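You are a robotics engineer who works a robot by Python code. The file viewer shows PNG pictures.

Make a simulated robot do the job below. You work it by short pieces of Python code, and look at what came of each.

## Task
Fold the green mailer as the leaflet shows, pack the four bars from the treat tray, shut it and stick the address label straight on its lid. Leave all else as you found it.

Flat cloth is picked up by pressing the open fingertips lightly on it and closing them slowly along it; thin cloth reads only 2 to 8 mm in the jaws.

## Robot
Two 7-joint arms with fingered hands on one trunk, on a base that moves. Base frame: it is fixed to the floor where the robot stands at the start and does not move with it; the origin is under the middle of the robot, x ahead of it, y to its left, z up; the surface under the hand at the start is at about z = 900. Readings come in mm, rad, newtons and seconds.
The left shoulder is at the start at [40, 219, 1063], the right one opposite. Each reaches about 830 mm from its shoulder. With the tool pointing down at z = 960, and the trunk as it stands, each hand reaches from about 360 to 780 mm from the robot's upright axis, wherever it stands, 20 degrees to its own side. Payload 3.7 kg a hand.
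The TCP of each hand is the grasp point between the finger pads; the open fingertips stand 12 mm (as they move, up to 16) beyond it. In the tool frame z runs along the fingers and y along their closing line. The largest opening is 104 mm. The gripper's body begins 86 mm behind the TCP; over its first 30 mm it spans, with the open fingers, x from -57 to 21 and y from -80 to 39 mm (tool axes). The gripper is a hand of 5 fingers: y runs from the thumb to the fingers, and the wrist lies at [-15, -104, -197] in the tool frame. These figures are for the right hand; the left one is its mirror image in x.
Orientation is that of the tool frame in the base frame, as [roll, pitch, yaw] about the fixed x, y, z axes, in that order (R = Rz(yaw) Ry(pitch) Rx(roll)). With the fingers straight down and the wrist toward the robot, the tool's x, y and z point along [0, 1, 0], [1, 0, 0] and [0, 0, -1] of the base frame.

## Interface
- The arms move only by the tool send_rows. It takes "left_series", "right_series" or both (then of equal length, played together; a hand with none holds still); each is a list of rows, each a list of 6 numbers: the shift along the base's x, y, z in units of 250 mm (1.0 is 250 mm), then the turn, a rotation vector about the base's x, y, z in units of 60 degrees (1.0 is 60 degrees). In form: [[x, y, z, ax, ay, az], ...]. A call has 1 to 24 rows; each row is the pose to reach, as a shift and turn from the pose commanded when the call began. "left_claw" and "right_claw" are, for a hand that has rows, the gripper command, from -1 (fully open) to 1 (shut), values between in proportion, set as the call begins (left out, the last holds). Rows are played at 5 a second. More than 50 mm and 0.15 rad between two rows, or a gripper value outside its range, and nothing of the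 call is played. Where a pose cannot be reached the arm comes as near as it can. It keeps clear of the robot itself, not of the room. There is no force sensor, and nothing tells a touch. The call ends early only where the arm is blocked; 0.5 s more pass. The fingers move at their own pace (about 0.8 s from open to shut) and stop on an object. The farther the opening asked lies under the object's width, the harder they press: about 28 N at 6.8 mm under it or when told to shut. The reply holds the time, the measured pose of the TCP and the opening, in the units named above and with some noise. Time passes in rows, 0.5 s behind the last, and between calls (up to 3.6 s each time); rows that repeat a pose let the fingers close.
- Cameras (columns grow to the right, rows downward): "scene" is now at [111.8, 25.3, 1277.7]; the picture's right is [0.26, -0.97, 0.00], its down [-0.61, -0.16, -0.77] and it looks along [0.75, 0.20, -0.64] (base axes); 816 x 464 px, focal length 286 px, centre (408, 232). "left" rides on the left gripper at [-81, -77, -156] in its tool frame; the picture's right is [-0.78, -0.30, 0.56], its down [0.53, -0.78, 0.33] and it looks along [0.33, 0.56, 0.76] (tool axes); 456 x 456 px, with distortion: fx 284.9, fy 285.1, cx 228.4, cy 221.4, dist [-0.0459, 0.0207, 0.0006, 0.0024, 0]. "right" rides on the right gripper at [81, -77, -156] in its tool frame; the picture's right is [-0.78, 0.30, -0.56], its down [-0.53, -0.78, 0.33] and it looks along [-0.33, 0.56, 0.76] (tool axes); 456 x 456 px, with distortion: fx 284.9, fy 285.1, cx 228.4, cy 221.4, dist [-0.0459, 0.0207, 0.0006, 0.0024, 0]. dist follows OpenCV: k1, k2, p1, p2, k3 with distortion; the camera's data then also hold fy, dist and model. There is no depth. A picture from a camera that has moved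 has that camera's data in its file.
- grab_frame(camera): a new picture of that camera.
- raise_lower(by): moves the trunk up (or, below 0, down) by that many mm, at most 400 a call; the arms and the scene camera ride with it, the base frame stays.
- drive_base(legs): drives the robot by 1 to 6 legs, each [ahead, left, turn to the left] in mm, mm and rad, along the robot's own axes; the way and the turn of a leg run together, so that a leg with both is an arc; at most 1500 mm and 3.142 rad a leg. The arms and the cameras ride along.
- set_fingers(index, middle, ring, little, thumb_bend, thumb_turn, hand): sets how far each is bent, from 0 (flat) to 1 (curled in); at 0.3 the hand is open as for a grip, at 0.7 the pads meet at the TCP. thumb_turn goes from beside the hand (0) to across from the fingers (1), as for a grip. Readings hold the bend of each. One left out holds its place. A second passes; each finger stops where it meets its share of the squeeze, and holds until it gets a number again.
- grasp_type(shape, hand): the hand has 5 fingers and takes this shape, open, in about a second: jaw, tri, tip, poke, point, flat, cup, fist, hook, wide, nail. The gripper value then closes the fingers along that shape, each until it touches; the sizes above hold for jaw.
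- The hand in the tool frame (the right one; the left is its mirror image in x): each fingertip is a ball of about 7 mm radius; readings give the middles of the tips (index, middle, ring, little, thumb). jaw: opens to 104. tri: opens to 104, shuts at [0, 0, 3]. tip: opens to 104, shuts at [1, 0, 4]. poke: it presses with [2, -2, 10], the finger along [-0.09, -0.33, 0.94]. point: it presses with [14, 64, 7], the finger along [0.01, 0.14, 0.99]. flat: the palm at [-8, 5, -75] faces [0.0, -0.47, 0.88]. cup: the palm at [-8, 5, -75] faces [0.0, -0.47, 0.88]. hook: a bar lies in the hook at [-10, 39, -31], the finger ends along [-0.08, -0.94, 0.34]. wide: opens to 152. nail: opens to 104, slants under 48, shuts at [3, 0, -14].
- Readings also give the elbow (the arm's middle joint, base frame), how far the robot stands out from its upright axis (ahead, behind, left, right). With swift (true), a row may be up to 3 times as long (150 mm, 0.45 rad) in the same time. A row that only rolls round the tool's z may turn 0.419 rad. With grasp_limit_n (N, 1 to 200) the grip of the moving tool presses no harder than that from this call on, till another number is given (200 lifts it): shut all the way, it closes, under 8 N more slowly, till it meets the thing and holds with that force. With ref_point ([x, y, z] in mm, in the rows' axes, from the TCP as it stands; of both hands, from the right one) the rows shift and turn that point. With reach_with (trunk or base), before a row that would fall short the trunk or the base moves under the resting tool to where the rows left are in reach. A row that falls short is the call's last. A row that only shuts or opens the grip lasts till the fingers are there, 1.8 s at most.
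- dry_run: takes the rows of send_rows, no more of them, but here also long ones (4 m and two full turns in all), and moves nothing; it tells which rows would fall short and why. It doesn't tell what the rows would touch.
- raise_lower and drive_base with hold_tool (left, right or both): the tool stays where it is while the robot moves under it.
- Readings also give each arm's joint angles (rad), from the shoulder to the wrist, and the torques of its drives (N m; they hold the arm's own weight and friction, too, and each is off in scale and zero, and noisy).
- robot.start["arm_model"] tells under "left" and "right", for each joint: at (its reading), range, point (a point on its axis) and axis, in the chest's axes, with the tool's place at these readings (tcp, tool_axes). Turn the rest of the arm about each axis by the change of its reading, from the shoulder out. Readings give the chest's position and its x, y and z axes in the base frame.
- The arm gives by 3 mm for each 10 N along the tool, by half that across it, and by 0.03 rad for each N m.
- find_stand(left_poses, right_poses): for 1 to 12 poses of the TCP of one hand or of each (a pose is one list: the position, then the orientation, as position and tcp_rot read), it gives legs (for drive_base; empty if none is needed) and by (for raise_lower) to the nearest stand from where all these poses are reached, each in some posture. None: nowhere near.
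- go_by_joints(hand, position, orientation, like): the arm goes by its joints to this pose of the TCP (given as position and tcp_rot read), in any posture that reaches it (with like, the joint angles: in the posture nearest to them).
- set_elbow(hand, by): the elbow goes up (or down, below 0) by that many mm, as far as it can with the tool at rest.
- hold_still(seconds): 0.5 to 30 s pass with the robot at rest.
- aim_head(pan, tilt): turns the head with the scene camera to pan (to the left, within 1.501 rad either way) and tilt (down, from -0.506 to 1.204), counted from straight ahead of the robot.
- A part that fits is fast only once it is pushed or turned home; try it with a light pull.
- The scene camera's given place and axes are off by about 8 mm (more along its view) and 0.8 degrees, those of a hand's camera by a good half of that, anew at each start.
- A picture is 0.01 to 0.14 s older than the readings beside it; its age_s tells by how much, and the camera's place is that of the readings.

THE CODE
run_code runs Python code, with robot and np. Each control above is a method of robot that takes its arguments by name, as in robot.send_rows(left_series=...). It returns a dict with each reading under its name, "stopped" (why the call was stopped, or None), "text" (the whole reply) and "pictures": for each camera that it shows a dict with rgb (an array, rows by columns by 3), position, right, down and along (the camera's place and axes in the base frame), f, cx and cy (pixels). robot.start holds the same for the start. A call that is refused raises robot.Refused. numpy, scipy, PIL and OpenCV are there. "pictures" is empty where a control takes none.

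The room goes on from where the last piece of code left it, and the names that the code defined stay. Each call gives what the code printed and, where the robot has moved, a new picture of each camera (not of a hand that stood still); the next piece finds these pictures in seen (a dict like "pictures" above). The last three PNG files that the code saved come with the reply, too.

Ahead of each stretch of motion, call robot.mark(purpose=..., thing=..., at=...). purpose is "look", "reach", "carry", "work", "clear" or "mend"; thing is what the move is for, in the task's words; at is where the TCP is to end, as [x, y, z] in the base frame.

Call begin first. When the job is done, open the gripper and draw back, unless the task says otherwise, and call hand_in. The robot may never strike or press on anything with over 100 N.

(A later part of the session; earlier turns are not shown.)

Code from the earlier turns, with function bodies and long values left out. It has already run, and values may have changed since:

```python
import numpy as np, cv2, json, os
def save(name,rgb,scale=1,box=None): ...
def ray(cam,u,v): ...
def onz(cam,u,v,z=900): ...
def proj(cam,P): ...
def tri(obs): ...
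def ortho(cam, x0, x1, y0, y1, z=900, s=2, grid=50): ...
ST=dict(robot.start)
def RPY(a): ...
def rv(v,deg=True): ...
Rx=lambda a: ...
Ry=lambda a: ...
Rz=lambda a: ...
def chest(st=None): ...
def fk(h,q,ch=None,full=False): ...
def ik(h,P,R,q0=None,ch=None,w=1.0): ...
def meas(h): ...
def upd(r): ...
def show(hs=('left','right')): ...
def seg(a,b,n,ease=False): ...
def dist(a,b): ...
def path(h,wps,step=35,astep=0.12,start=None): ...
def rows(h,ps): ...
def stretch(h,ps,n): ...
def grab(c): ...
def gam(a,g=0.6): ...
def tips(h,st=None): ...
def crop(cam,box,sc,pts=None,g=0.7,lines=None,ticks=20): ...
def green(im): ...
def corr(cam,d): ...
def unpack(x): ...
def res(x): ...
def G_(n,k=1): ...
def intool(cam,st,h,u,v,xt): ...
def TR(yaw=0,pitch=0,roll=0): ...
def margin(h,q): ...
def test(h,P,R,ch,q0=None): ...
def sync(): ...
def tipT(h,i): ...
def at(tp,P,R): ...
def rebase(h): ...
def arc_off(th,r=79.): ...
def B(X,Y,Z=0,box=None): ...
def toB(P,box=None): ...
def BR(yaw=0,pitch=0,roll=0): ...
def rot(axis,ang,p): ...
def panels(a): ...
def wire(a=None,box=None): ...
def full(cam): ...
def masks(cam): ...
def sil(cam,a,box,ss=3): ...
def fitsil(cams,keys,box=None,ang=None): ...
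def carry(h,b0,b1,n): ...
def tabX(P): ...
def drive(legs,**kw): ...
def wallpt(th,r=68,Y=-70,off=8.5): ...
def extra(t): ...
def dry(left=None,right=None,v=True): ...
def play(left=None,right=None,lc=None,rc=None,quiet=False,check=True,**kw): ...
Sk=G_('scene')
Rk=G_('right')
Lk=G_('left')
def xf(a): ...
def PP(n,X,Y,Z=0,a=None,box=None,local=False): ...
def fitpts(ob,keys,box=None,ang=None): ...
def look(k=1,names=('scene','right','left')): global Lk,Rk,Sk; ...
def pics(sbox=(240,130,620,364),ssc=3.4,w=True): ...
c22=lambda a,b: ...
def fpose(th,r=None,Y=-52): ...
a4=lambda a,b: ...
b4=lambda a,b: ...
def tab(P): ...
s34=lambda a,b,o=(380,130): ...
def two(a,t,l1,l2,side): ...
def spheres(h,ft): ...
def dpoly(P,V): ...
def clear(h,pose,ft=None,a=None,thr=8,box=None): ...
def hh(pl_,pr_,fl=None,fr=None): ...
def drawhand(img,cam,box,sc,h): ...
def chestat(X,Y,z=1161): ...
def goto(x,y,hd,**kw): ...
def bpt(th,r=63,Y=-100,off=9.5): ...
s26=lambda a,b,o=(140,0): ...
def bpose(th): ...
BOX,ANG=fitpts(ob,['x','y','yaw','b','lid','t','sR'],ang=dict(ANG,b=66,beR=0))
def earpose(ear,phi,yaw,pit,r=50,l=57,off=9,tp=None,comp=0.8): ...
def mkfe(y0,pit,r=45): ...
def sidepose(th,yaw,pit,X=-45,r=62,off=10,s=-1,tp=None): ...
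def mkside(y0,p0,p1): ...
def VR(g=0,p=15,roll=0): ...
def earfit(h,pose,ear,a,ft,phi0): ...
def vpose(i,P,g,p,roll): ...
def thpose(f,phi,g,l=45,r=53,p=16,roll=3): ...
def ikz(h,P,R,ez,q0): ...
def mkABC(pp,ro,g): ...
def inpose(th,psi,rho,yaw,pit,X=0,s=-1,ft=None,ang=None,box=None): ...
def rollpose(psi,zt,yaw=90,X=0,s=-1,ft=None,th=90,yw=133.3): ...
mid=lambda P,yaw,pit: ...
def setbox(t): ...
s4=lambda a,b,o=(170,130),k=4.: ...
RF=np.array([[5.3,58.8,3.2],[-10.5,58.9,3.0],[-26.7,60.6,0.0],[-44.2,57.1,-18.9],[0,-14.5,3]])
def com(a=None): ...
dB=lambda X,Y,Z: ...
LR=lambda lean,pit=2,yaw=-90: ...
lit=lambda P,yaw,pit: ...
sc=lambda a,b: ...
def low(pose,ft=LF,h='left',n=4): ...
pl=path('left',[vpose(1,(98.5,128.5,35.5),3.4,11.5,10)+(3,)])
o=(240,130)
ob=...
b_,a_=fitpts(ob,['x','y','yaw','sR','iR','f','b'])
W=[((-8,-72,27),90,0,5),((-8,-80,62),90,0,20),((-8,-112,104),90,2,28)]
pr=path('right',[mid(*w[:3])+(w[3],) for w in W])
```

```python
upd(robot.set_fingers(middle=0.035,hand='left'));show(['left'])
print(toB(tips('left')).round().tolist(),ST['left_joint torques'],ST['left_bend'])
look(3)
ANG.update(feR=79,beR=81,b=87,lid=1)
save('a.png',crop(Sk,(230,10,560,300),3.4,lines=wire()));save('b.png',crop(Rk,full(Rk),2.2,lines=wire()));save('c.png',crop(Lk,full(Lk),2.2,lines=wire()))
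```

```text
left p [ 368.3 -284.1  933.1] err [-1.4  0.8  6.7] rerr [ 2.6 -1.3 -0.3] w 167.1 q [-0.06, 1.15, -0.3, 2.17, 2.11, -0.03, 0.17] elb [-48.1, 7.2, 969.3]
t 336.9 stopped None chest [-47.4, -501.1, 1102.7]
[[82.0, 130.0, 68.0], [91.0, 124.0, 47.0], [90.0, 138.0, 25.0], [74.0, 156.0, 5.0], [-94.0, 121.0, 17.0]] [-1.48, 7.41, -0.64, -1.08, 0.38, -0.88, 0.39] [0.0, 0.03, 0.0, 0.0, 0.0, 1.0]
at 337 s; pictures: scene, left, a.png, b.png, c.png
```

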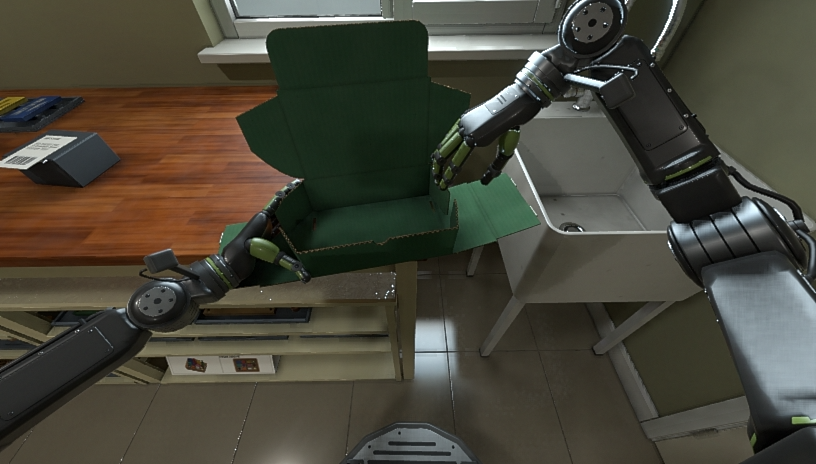

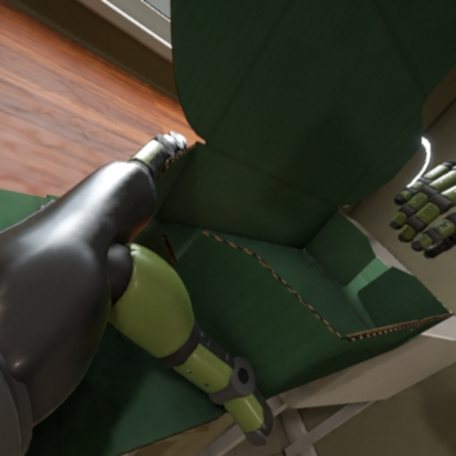

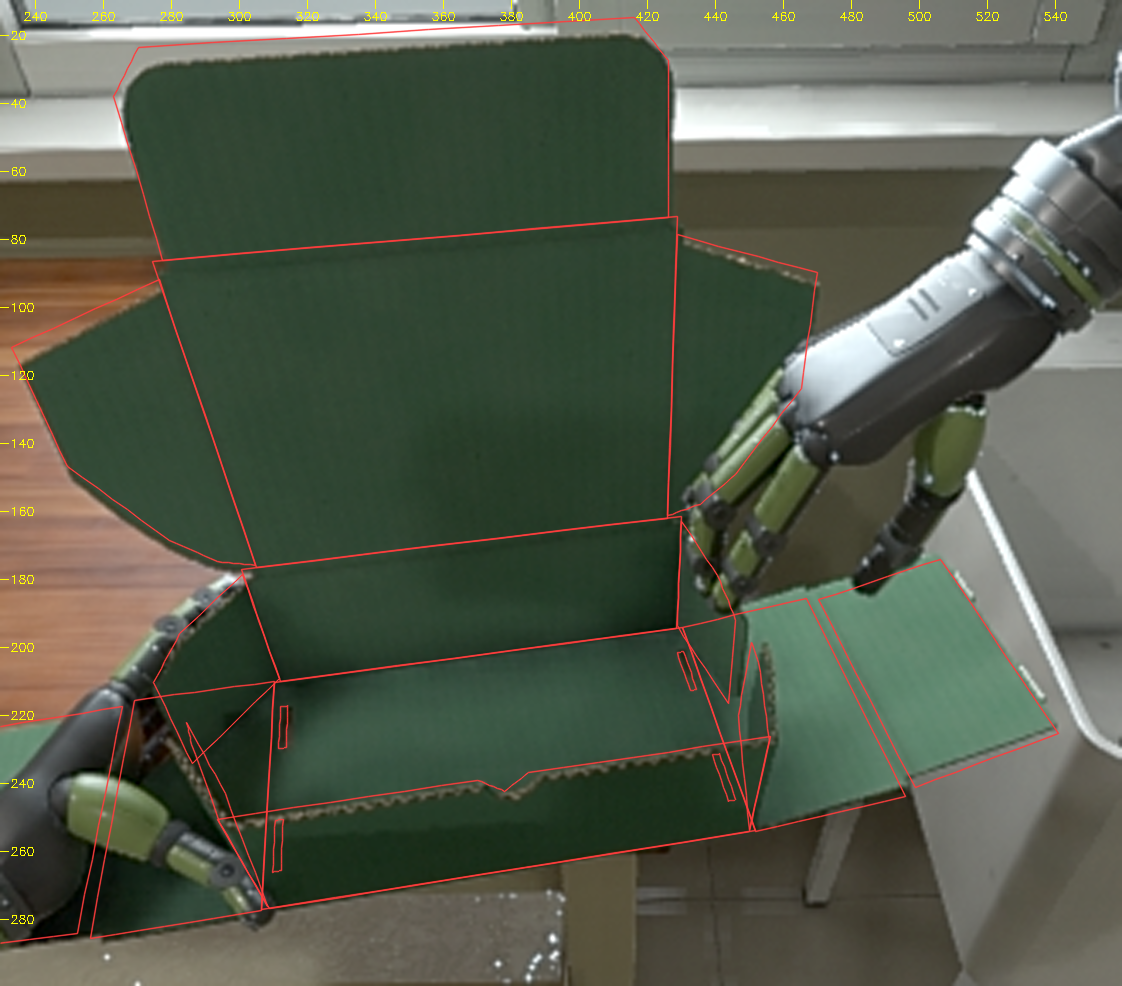

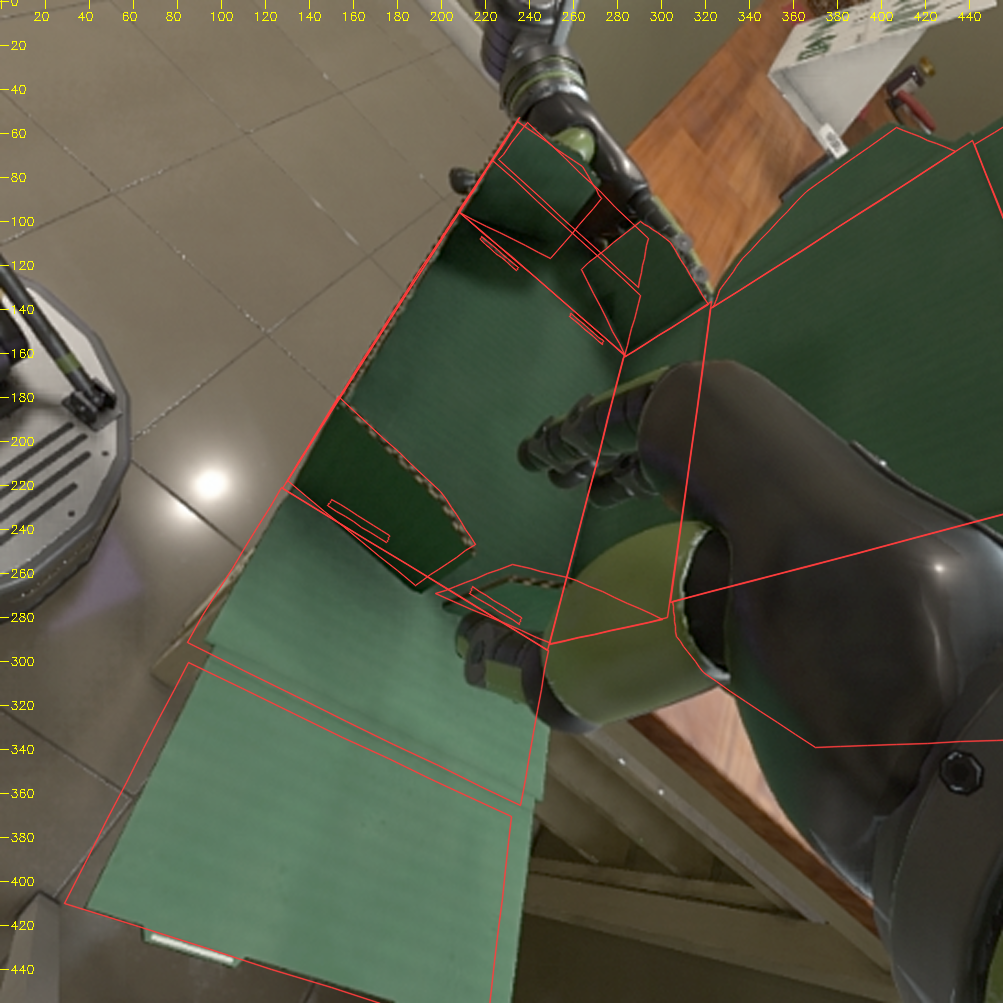

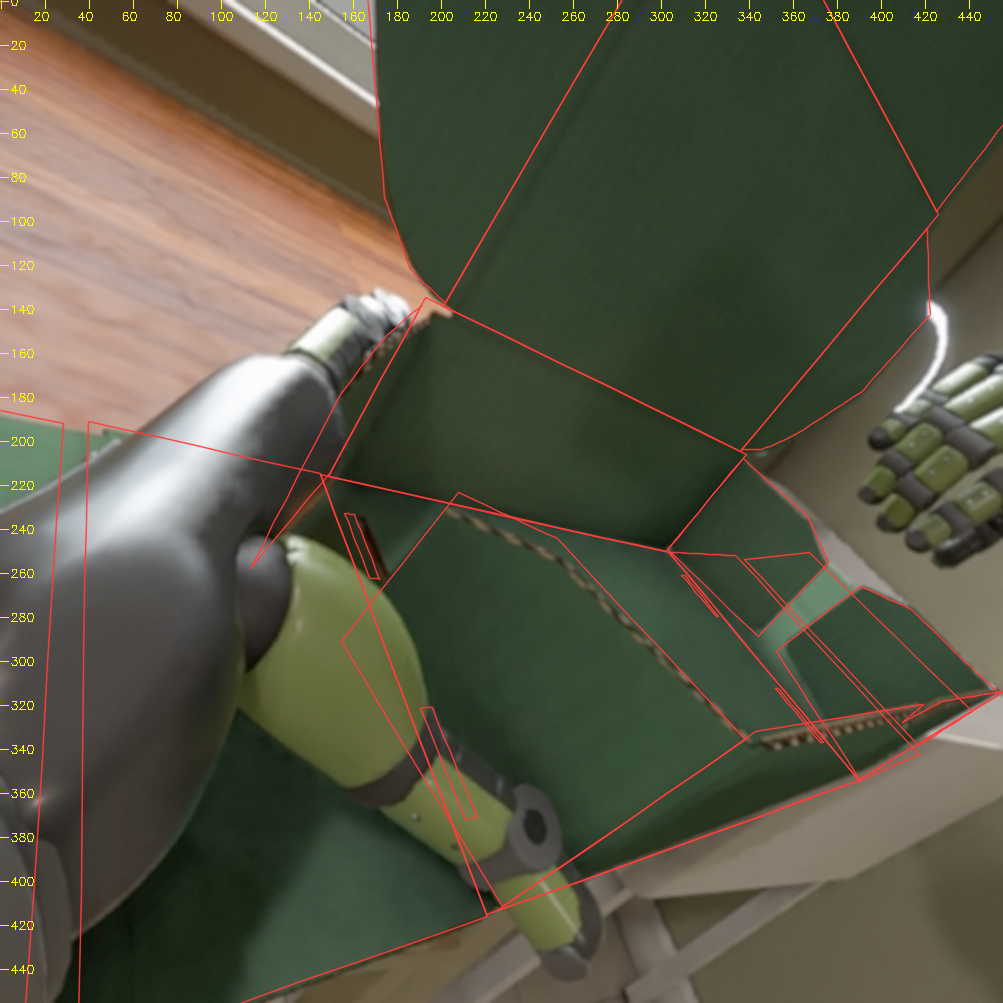

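```python
o=(230,10);S=lambda a,b:s34(a,b,o)
ob=[(Sk,'b',159.5,120.5,S(246,576)),(Sk,'b',159.5,-120.5,S(682,520)),(Sk,'lid',314.5,112.5,S(160,266)),(Sk,'lid',314.5,-112.5,S(677,220)),(Sk,'lfR',285,-181.5,S(818,284)),(Sk,'lfL',285,181.5,S(20,365)),
(Sk,'f',-159,120.5,S(226,824)),(Sk,'f',-159,-120.5,S(772,741)),(Sk,'floor',-80,-124,S(752,830)),(Sk,'sR',-80.5,-203.5,S(912,790)),(Sk,'iR',-73.5,-286.5,S(1055,728)),(Sk,'iR',73.5,-286.5,S(937,557)),
(Rk,'iR',-73.5,-286.5,c22(86,908)),(Rk,'sR',-80.5,-203.5,c22(205,642)),(Rk,'sR',80.5,-203.5,c22(543,800)),(Rk,'floor',-80,-124,c22(288,481)),(Rk,'feR',-141,-196,c22(472,548)),(Rk,'feR',-82,-196,c22(420,592)),(Rk,'beR',153,-171,c22(515,578)),(Rk,'beR',141,-196,c22(445,607)),(Rk,'f',-159,-120.5,c22(345,400)),(Rk,'b',159.5,120.5,c22(708,302)),
(Lk,'b',159.5,120.5,c22(440,312)),(Lk,'b',159.5,-120.5,c22(748,455)),(Lk,'floor',80,-124,c22(668,550)),(Lk,'f',-159,120.5,c22(755,738))]
b_,a_=fitpts(ob,['x','y','z','yaw','sR','iR','f','b','lid','feR','beR','lfR','lfL']);print(b_,{k:round(float(v),1) for k,v in a_.items()})
b_,a_=fitpts(ob,['x','y','yaw','sR','iR','f','b','lid','feR','beR','lfR','lfL']);print(b_,{k:round(float(v),1) for k,v in a_.items()})
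print(panels(a_)['lfR'].round())
```

```text
res [[-1.2, 1.8], [1.1, 2.3], [-0.8, -0.9], [-0.3, -0.4], [1.1, -0.6], [-2.6, 0.1], [-1.7, -0.8], [-0.2, -0.6], [0.7, -1.3], [-2.3, -3.7], [0.1, -0.1], [0.5, -0.6], [-4.6, 1.4], [0.0, -2.1], [-0.3, 1.9], [-0.1, 6.2], [1.4, 0.3], [-0.2, 0.2], [14.3, 11.2], [15.7, -1.1], [-3.5, -1.8], [-3.6, -3.4], [-2.9, 1.1], [3.0, 4.7], [-1.6, -0.3], [-1.2, 0.3]]
{'c': array([ 414.1, -382.4,  900.7]), 'yaw': np.float64(17.684937217219346)} {'f': 82.8, 'feL': 72.0, 'feR': 77.1, 'b': 96.3, 'lid': -13.5, 't': -2.0, 'beR': 68.4, 'sR': 15.9, 'beL': 55.0, 'iR': -7.5, 'lfR': 8.8, 'lfL': 16.2}
res [[-1.7, 2.1], [1.2, 2.6], [-0.4, -2.6], [-1.6, -1.6], [0.7, -0.0], [-0.4, 0.6], [-2.6, -1.0], [-0.5, -0.6], [0.3, -1.6], [-2.6, -3.5], [0.1, -0.1], [0.6, -0.7], [-4.6, 0.3], [-0.0, -2.6], [-0.7, 1.8], [0.7, 5.1], [1.0, 0.0], [-0.2, 0.5], [12.5, 10.4], [13.8, -1.2], [-3.4, -3.9], [-3.9, -4.8], [-1.9, 0.9], [4.6, 5.2], [-1.2, -0.9], [0.5, -0.5]]
{'c': array([ 414.1, -381.7,  902. ]), 'yaw': np.float64(17.554299676185778)} {'f': 82.1, 'feL': 72.0, 'feR': 75.6, 'b': 98.1, 'lid': -18.6, 't': -2.0, 'beR': 67.6, 'sR': 14.7, 'beL': 55.0, 'iR': -5.6, 'lfR': 19.9, 'lfL': 31.8}
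[[  69. -112.   80.]
 [  64. -130.   86.]
 [  60. -148.  103.]
 [  58. -177.  150.]
 [  69. -177.  206.]
 [  96. -112.  224.]
 [  69. -112.   80.]]
at 337 s; pictures: none, as the robot has not moved
```

```python
ob2=[x for x in ob if x[1] not in('beR','lfR','lfL')]
ANG.update(lfR=0,lfL=0,lid=1,beR=77)
b_,a_=fitpts(ob2,['x','y','yaw','sR','iR','f','b','feR']);print(b_,{k:round(float(v),1) for k,v in a_.items()})
BOX.update(b_);ANG.update(a_)
def sinkc(h,pose,ft):
    N,C,r_=spheres(h,ft);W=pose[0]+C@pose[1].T
    u=(W-np.array([490,-745,0]))@Rz(7.2)
    d=np.sqrt(np.maximum(0,-u[:,0])**2+np.maximum(0,u[:,1])**2+np.maximum(0,W[:,2]-862)**2)-r_
    i=d.argmin();return N[i],round(d[i])
print(panels(ANG)['iR'].round())
W=[((-12,-200,100),82,14,40),((-18,-285,75),68,34,35),((-22,-312,25),58,52,30),((-22,-298,8),55,58,18),((-20,-266,10),55,58,16)]
pr=path('right',[mid(*w[:3])+(w[3],) for w in W])
for ps in pr: print(toB(ps[0]+ps[1]@RF[1]).round(),clear('right',ps,RF),sinkc('right',ps,RF))
print(dry(right=pr))
save('a.png',crop(Sk,(230,10,560,300),3.4,lines=wire()));save('b.png',crop(Rk,full(Rk),2.2,lines=wire()));save('c.png',crop(Lk,full(Lk),2.2,lines=wire()))
```

```text
res [[-2.0, -1.2], [-0.5, -0.9], [-3.6, 1.2], [1.0, 0.9], [-2.3, -1.0], [-0.5, -1.6], [0.7, -1.3], [-2.3, -3.6], [0.1, -0.2], [0.1, -0.6], [-4.5, 1.0], [-0.4, -2.7], [-0.3, 0.6], [-0.3, 4.9], [1.8, 0.5], [-0.9, -0.3], [-1.7, -2.5], [0.5, -1.6], [-6.3, -5.6], [-0.7, -0.3], [-1.2, -0.5], [1.9, -0.7]]
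{'c': array([ 412.3, -382.1,  902. ]), 'yaw': np.float64(17.989336201217338)} {'f': 84.0, 'feL': 72.0, 'feR': 76.6, 'b': 89.7, 'lid': 1.0, 't': -2.0, 'beR': 77.0, 'sR': 15.1, 'beL': 55.0, 'iR': -6.6, 'lfR': 0.0, 'lfL': 0.0}
[[ -76. -207.   22.]
 [  76. -207.   22.]
 [  74. -283.   33.]
 [ -74. -283.   33.]
 [ -76. -207.   22.]]
[ -11. -141.  103.]  ('thumb', 199)
[ -12. -170.  101.]  ('thumb', 174)
[ -12. -200.  100.]  ('thumb', 150)
[ -13. -220.   94.]  ('thumb', 130)
[ -14. -241.   88.]  ('thumb', 110)
[ -16. -263.   82.]  ('thumb', 91)
[ -18. -285.   75.]  ('thumb', 74)
[ -19. -294.   59.]  ('thumb', 53)
[ -20. -303.   42.] index/iR:7 ('thumb', 35)
[ -22. -312.   25.]  ('thumb', 21)
[ -22. -305.   17.]  ('thumb', 24)
[ -22. -298.    8.]  ('thumb', 29)
[ -21. -287.    9.]  ('thenar', 33)
[ -21. -277.    9.] middle/iR:3 ('palm', 34)
[ -20. -266.   10.] middle/iR:-5 middleP/iR:2 indexP/iR:3 index/iR:4 ring/iR:6 ('palm', 36)
every row is in reach
True
at 337 s; pictures: scene, a.png, b.png, c.png
```

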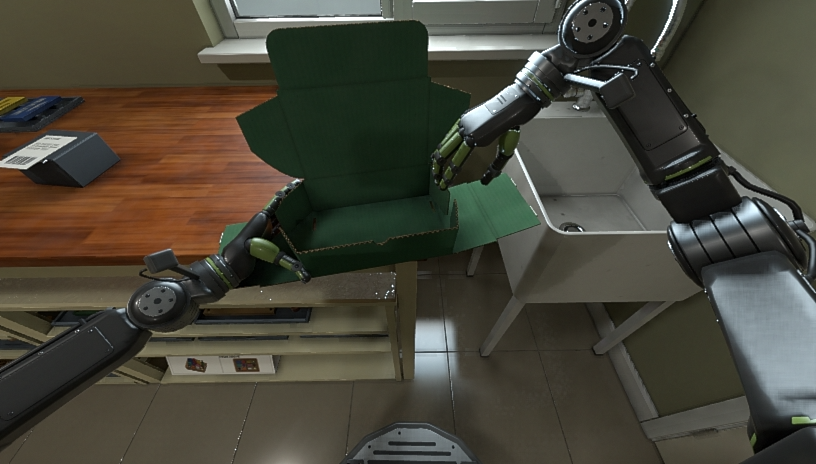

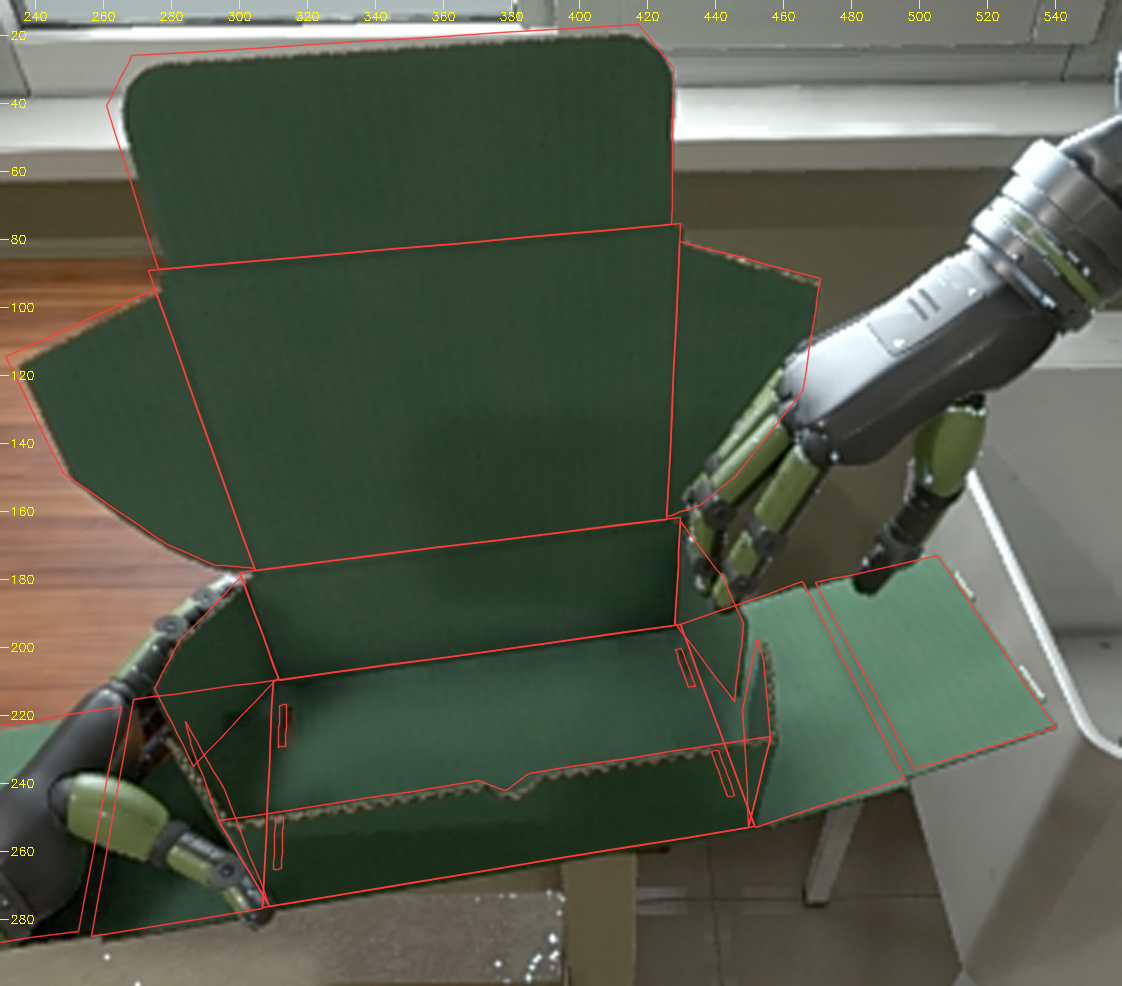

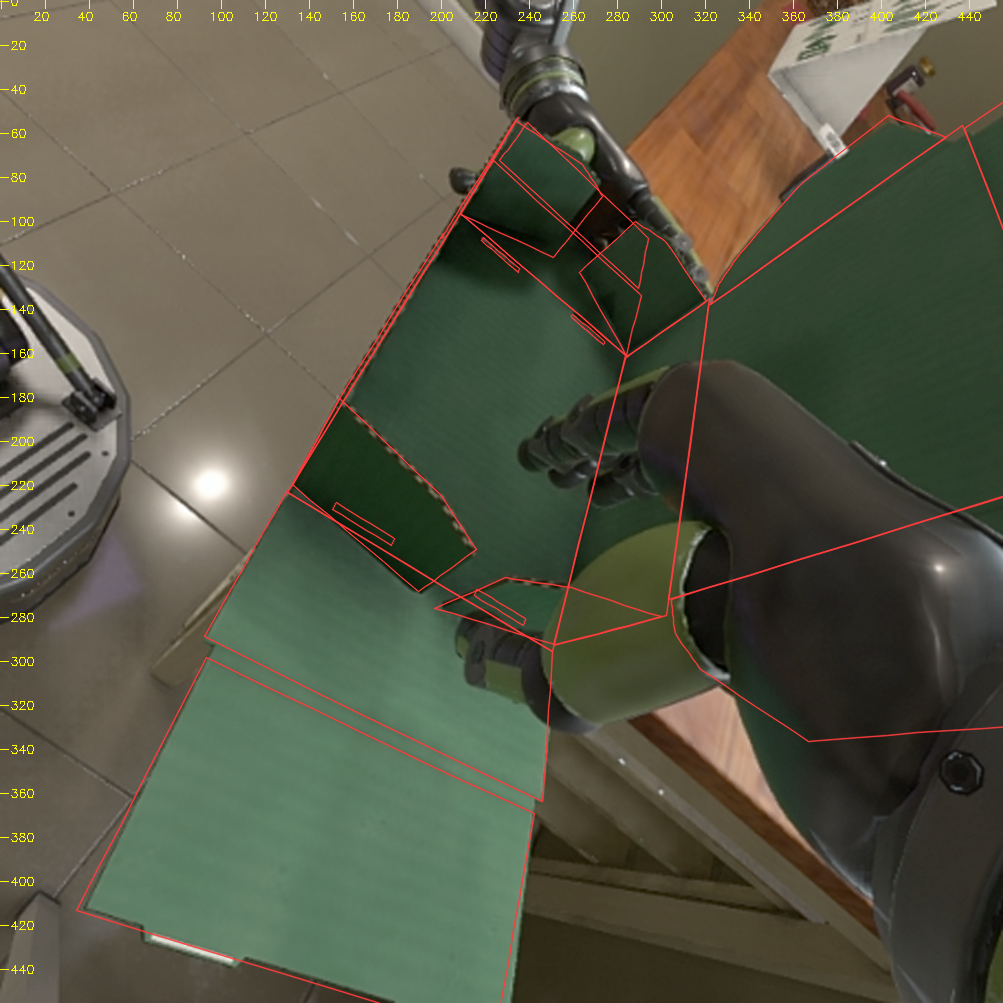

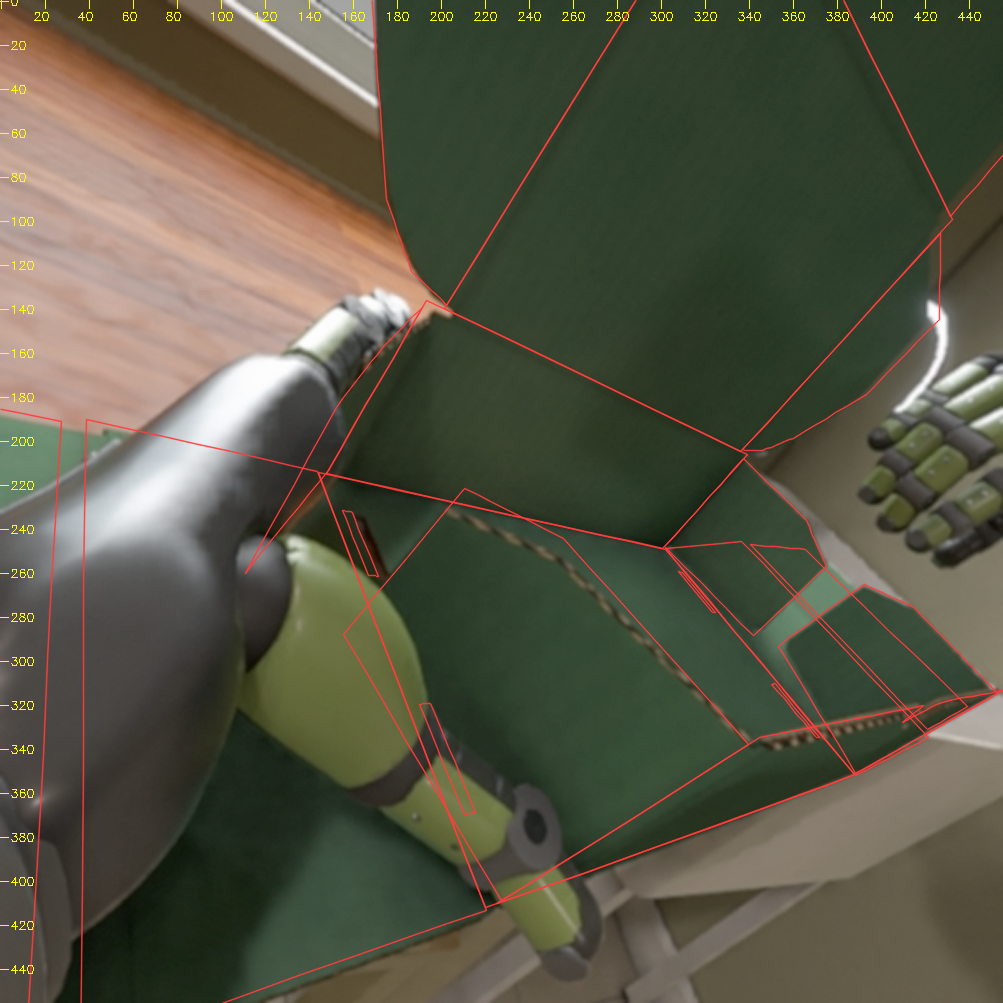

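```python
W=[((-12,-200,100),82,14,40),((-18,-290,76),68,34,35),((-22,-315,30),58,52,30),((-22,-299,8),55,58,18),((-20,-268,6),55,58,16)]
pr=path('right',[mid(*w[:3])+(w[3],) for w in W])
Q=[(18,-3,58,57,60,-18),(27,-1,58,62,63,-13),(37,0,58,69,66,-7),(48,2,57,76,68,0)]
ps=[inpose(*q) for q in Q]
pr2=path('right',[p+(13,) for p,a in ps],start=pr[-1])
for p,a in ps: print(toB(p[0]+p[1]@RF[1]).round(),clear('right',p,RF,a),sinkc('right',p,RF))
assert dry(right=pr+pr2)
robot.mark(purpose='reach',thing='right side wall of the green mailer',at=pr[-1][0].tolist())
play(right=pr,quiet=True)
robot.mark(purpose='work',thing='fold the right side wall up',at=pr2[-1][0].tolist())
play(right=pr2);show(['left'])
ANG.update(sR=48,iR=2,feR=84,beR=84)
look();pics()
```

```text
[ -18. -264.   32.] middle/iR:-8 index/iR:-3 indexP/iR:-2 ring/iR:-1 ('wrist', 42)
[ -13. -257.   56.] middle/iR:-3 index/iR:-2 ring/iR:2 indexP/iR:6 ('wrist', 33)
[  -7. -245.   79.] index/iR:-2 middle/iR:1 ring/iR:3 ('wrist', 15)
[  -0. -225.  102.] index/iR:-2 middle/iR:1 ring/iR:4 ('wrist', 20)
every row is in reach
right p [ 472.6 -622.9  950.3] err [-0.5 -1.1  0.1] rerr [0.1 0.1 0.1] w 55.6 q [0.65, 0.57, -0.29, 1.15, 2.46, -1.5, -1.44] elb [212.4, -859.2, 901.7]
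t 343.2 stopped None chest [-47.3, -502.2, 1102.3]
left p [ 368.5 -284.4  933.2] err [-1.2  0.5  6.8] rerr [ 2.6 -1.6 -0.1] w 167.2 q [-0.06, 1.15, -0.3, 2.17, 2.11, -0.03, 0.17] elb [-49.3, 4.0, 966.1]
t 343.2 stopped None chest [-47.3, -502.2, 1102.3]
at 343 s; pictures: scene, right, a.png, b.png, c.png
```

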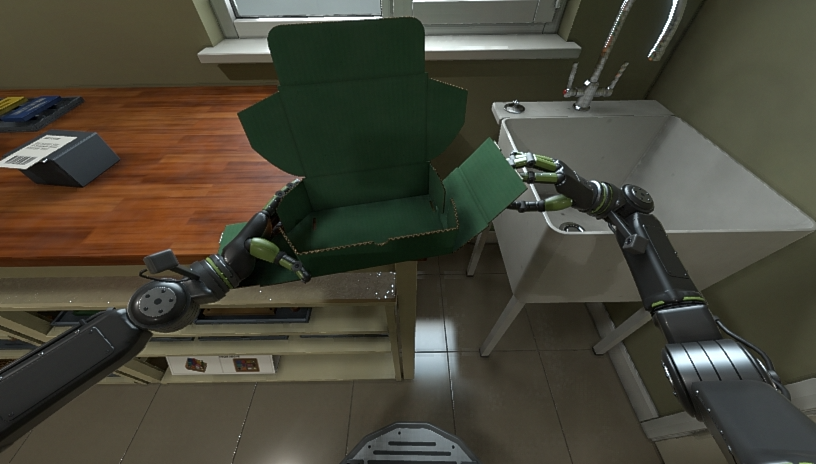

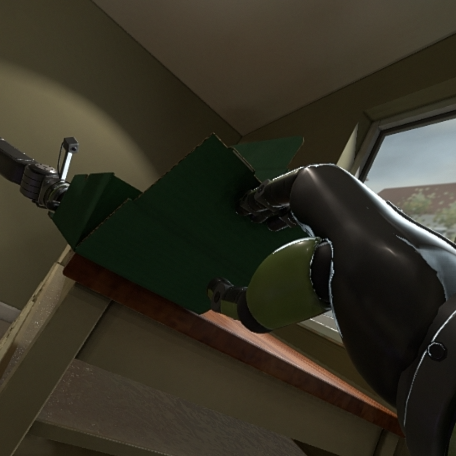

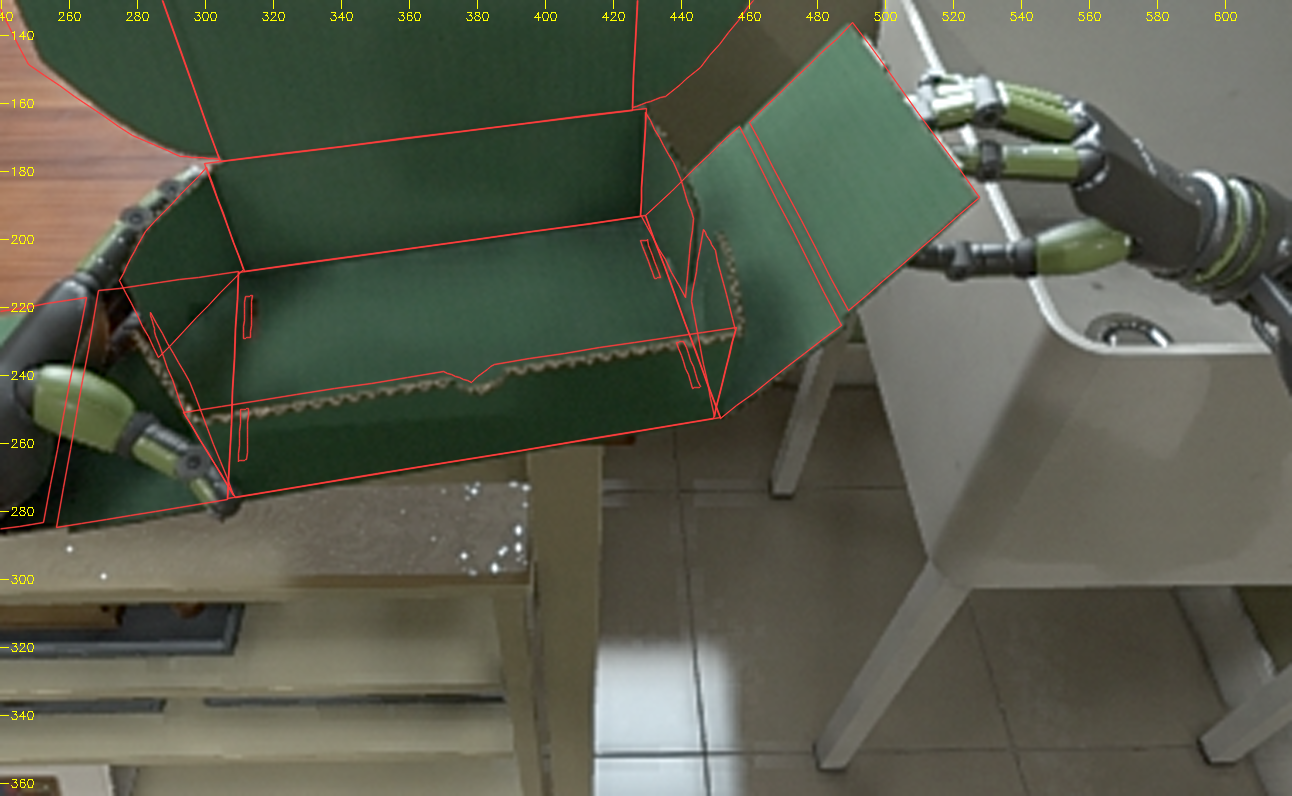

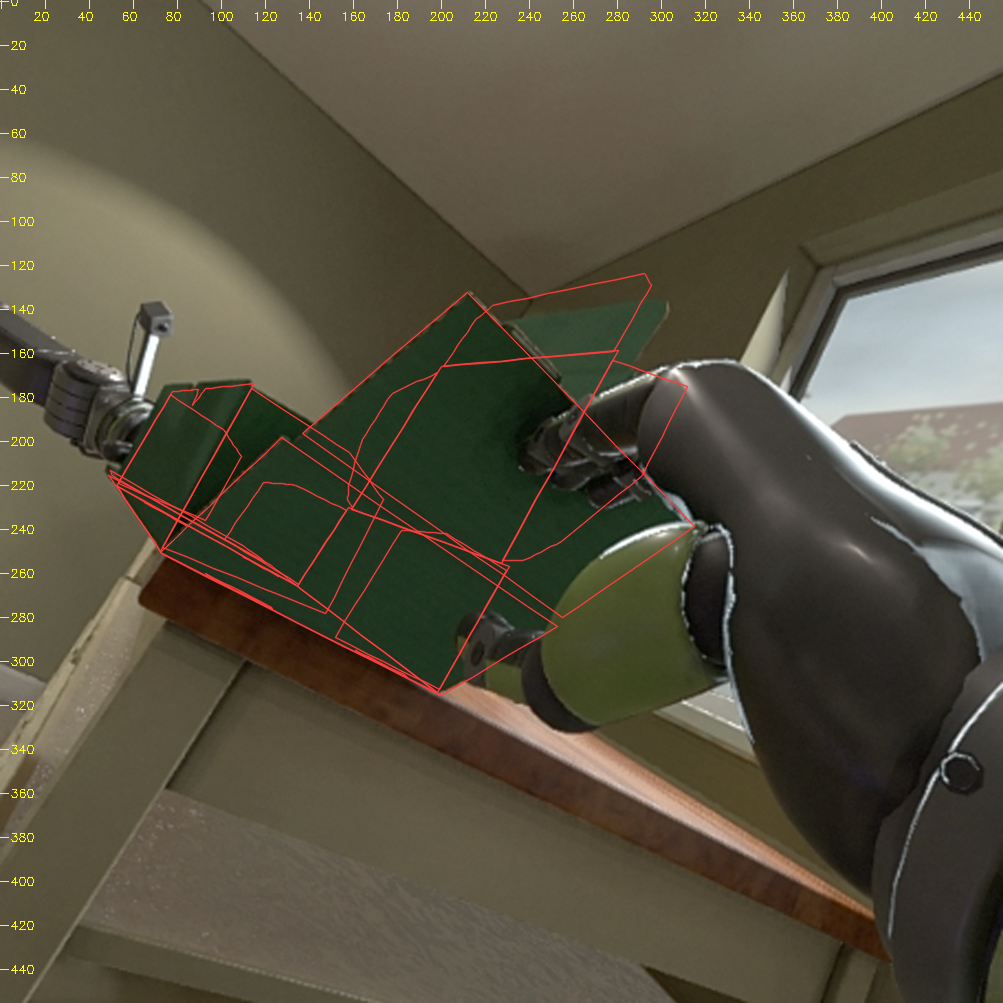

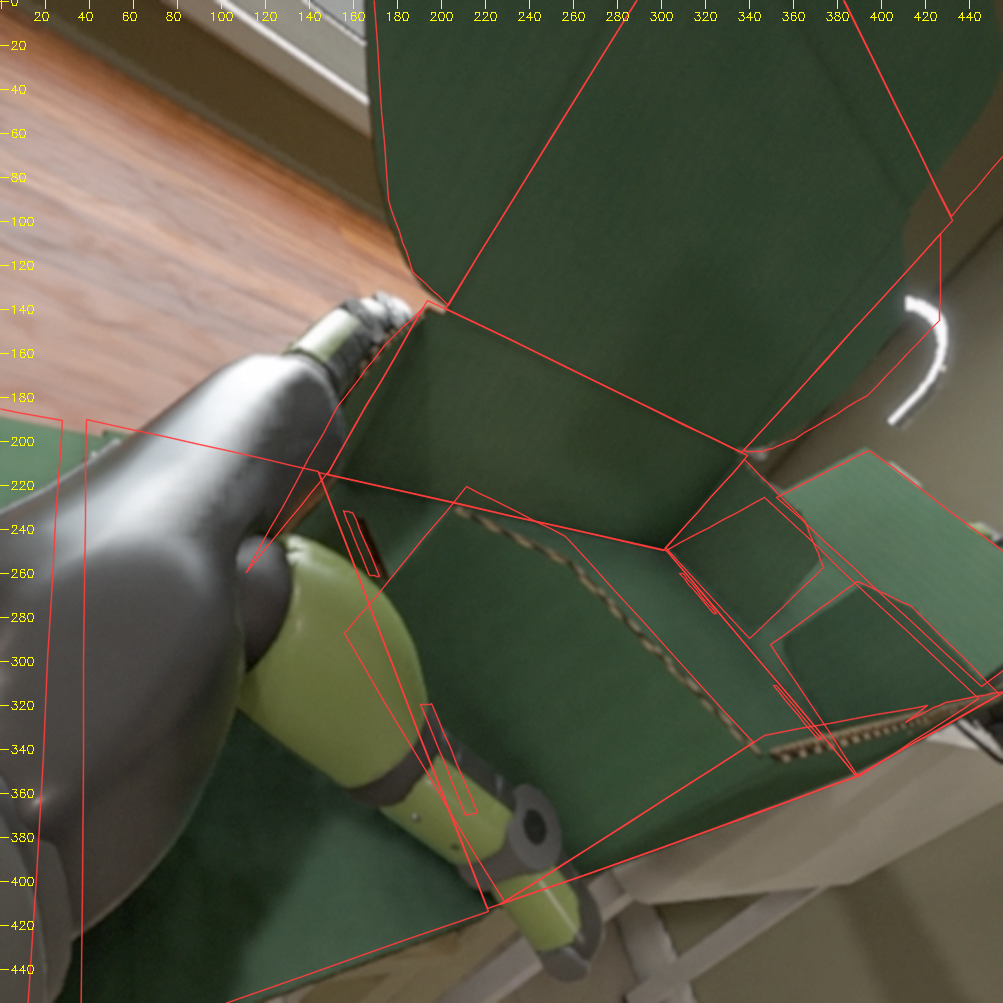

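```python
ANG.update(f=82,b=87.5,feR=80,beR=82)
A2=dict(ANG,feR=89,beR=89)
Q=[(62,8,53,80,70,0),(76,16,48,85,72,0)]
ps=[inpose(*q,ang=A2) for q in Q]
RP=[rollpose(*q) for q in[(28,60),(45,58),(60,56),(75,52),(90,47),(105,42),(120,37),(134,33)]]
for p,a,*x in ps+RP:
    a=dict(a,feR=89,beR=89);print(a['sR'],a['iR'],np.round(x,0),toB(p[0]+RF@p[1].T).round()[[1,4]].tolist(),clear('right',p,RF,a,thr=6),sinkc('right',p,RF))
pr=path('right',[p[0]+(13,) for p in ps+RP]);print(len(pr));print(dry(right=pr))
print([ (j['range']) for j in robot.start['arm_model']['right']['joints']] if 'joints' in robot.start['arm_model']['right'] else robot.start['arm_model']['right'])
```

```text
62 8 [] [[0.0, -191.0, 123.0], [-15.0, -214.0, 54.0]] index/iR:-2 middle/iR:1 ring/iR:5 ('wrist', 32)
76 16 [] [[-0.0, -152.0, 132.0], [-12.0, -173.0, 62.0]] index/iR:-1 middle/iR:1 ring/iR:5 ('wrist', 33)
90 28 [[45. 71.]] [[-0.0, -110.0, 130.0], [-11.0, -133.0, 60.0]] thumb/sR:1 index/iR:1 middle/iR:1 thumb/feR:3 ring/iR:4 ('wrist', 37)
90 45 [[43. 61.]] [[-0.0, -98.0, 122.0], [-10.0, -133.0, 58.0]] thumb/sR:1 index/iR:1 middle/iR:1 thumb/feR:3 ring/iR:4 ('wrist', 73)
90 60 [[42. 53.]] [[0.0, -89.0, 114.0], [-10.0, -133.0, 56.0]] thumb/sR:1 index/iR:1 middle/iR:1 thumb/feR:3 ring/iR:4 ('wrist', 103)
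90 75 [[42. 46.]] [[-0.0, -82.0, 104.0], [-11.0, -133.0, 52.0]] thumb/sR:1 index/iR:1 middle/iR:1 thumb/feR:3 ring/iR:4 ('wrist', 126)
90 90 [[43. 39.]] [[-0.0, -76.0, 93.0], [-10.0, -133.0, 47.0]] thumb/sR:1 index/iR:1 middle/iR:1 thumb/feR:3 ring/iR:4 ('wrist', 145)
90 105 [[47. 31.]] [[-0.0, -71.0, 80.0], [-11.0, -133.0, 42.0]] thumb/sR:1 index/iR:1 middle/iR:1 thumb/feR:3 ring/iR:4 ('wrist', 170)
90 120 [[57. 20.]] [[-0.0, -64.0, 62.0], [-11.0, -133.0, 37.0]] thumb/sR:1 index/iR:1 middle/iR:1 thumb/feR:3 ring/iR:4 ('wrist', 204)
90 134 [[71.  5.]] [[-0.0, -60.0, 39.0], [-10.0, -133.0, 33.0]] thumb/sR:1 index/iR:1 middle/iR:1 thumb/feR:3 ring/iR:4 ('thenar', 236)
26
every row is in reach
True
{'at': [2.10487, 0.48712, -1.08612, 1.68337, 1.51512, -2.0101, 1.16029], 'range': [[-1.15192, 2.96706], [-0.40143, 2.56563], [-2.56563, 2.56563], [0.03491, 2.51327], [-2.86234, 2.86234], [-2.00713, 2.00713], [-3.00197, 3.00197]], 'point': [[38.9, -151.8, 0.5], [38.9, -220.3, 0.4], [111.2, -264.9, 43.2], [282.4, -353.3, 155.4], [300.8, -283.2, 218.0], [307.3, -118.2, 329.2], [340.4, -118.1, 285.3]], 'axis': [[0.0, -1.0, -0.0011], [0.5099, 0.001, -0.8602], [0.7602, -0.4686, 0.4501], [-0.6388, -0.4125, 0.6495], [0.0325, 0.8289, 0.5584], [0.7319, -0.4002, 0.5515], [0.6022, 0.0012, -0.7984]], 'slides': [False, False, False, False, False, False, False], 'tcp': [411.8, -102.9, 132.1], 'tool_axes': [[0.0003, 1.0, 0.0017], [1.0, -0.0003, 0.0005], [0.0005, 0.0017, -1.0]]}
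at 343 s; pictures: scene
```

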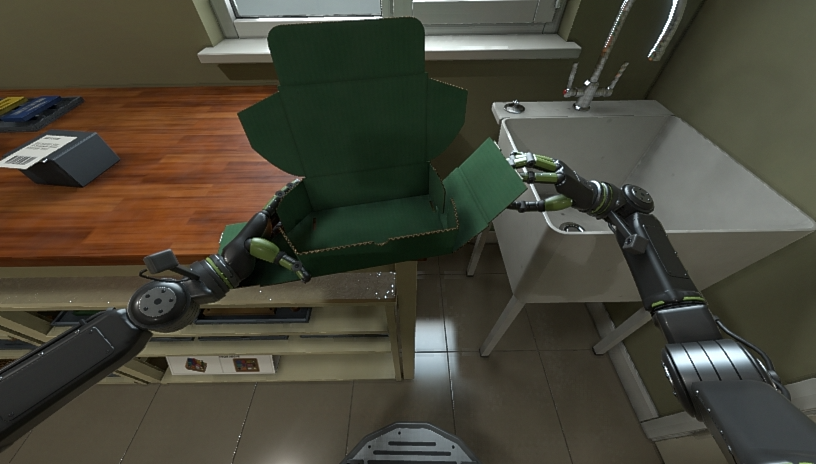

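```python
RP=[rollpose(*q,yw=135) for q in[(28,60),(45,58),(60,56),(75,52),(90,47),(105,42),(120,37),(134,33)]]
pr=path('right',[p[0]+(13,) for p in ps+RP[:3]])
robot.mark(purpose='work',thing='roll the right inner panel over the ears',at=pr[-1][0].tolist())
play(right=pr);show(['left']);print(toB(tips('right')).round().tolist(),ST['right_joint torques'])
ANG.update(sR=90,iR=60,feR=89,beR=89)
look();pics()
```

```text
right p [ 443.4 -508.5  971.6] err [ 1.4 -1.1  0.3] rerr [ 0.2  0.3 -0. ] w 57.0 q [0.89, 0.46, -0.55, 1.25, 2.26, -1.47, -1.25] elb [263.0, -818.4, 933.5]
t 346.6 stopped None chest [-47.7, -500.9, 1103.0]
left p [ 368.6 -284.4  933.2] err [-1.1  0.5  6.8] rerr [ 2.7 -1.6 -0. ] w 167.2 q [-0.06, 1.15, -0.3, 2.17, 2.11, -0.03, 0.17] elb [-50.3, 9.6, 964.8]
t 346.6 stopped None chest [-47.7, -500.9, 1103.0]
[[-13.0, -91.0, 114.0], [-0.0, -90.0, 116.0], [17.0, -92.0, 117.0], [35.0, -110.0, 131.0], [-10.0, -137.0, 57.0]] [14.98, 0.67, 1.91, 3.92, 0.68, -0.05, 0.06]
at 347 s; pictures: scene, right, a.png, b.png, c.png
```

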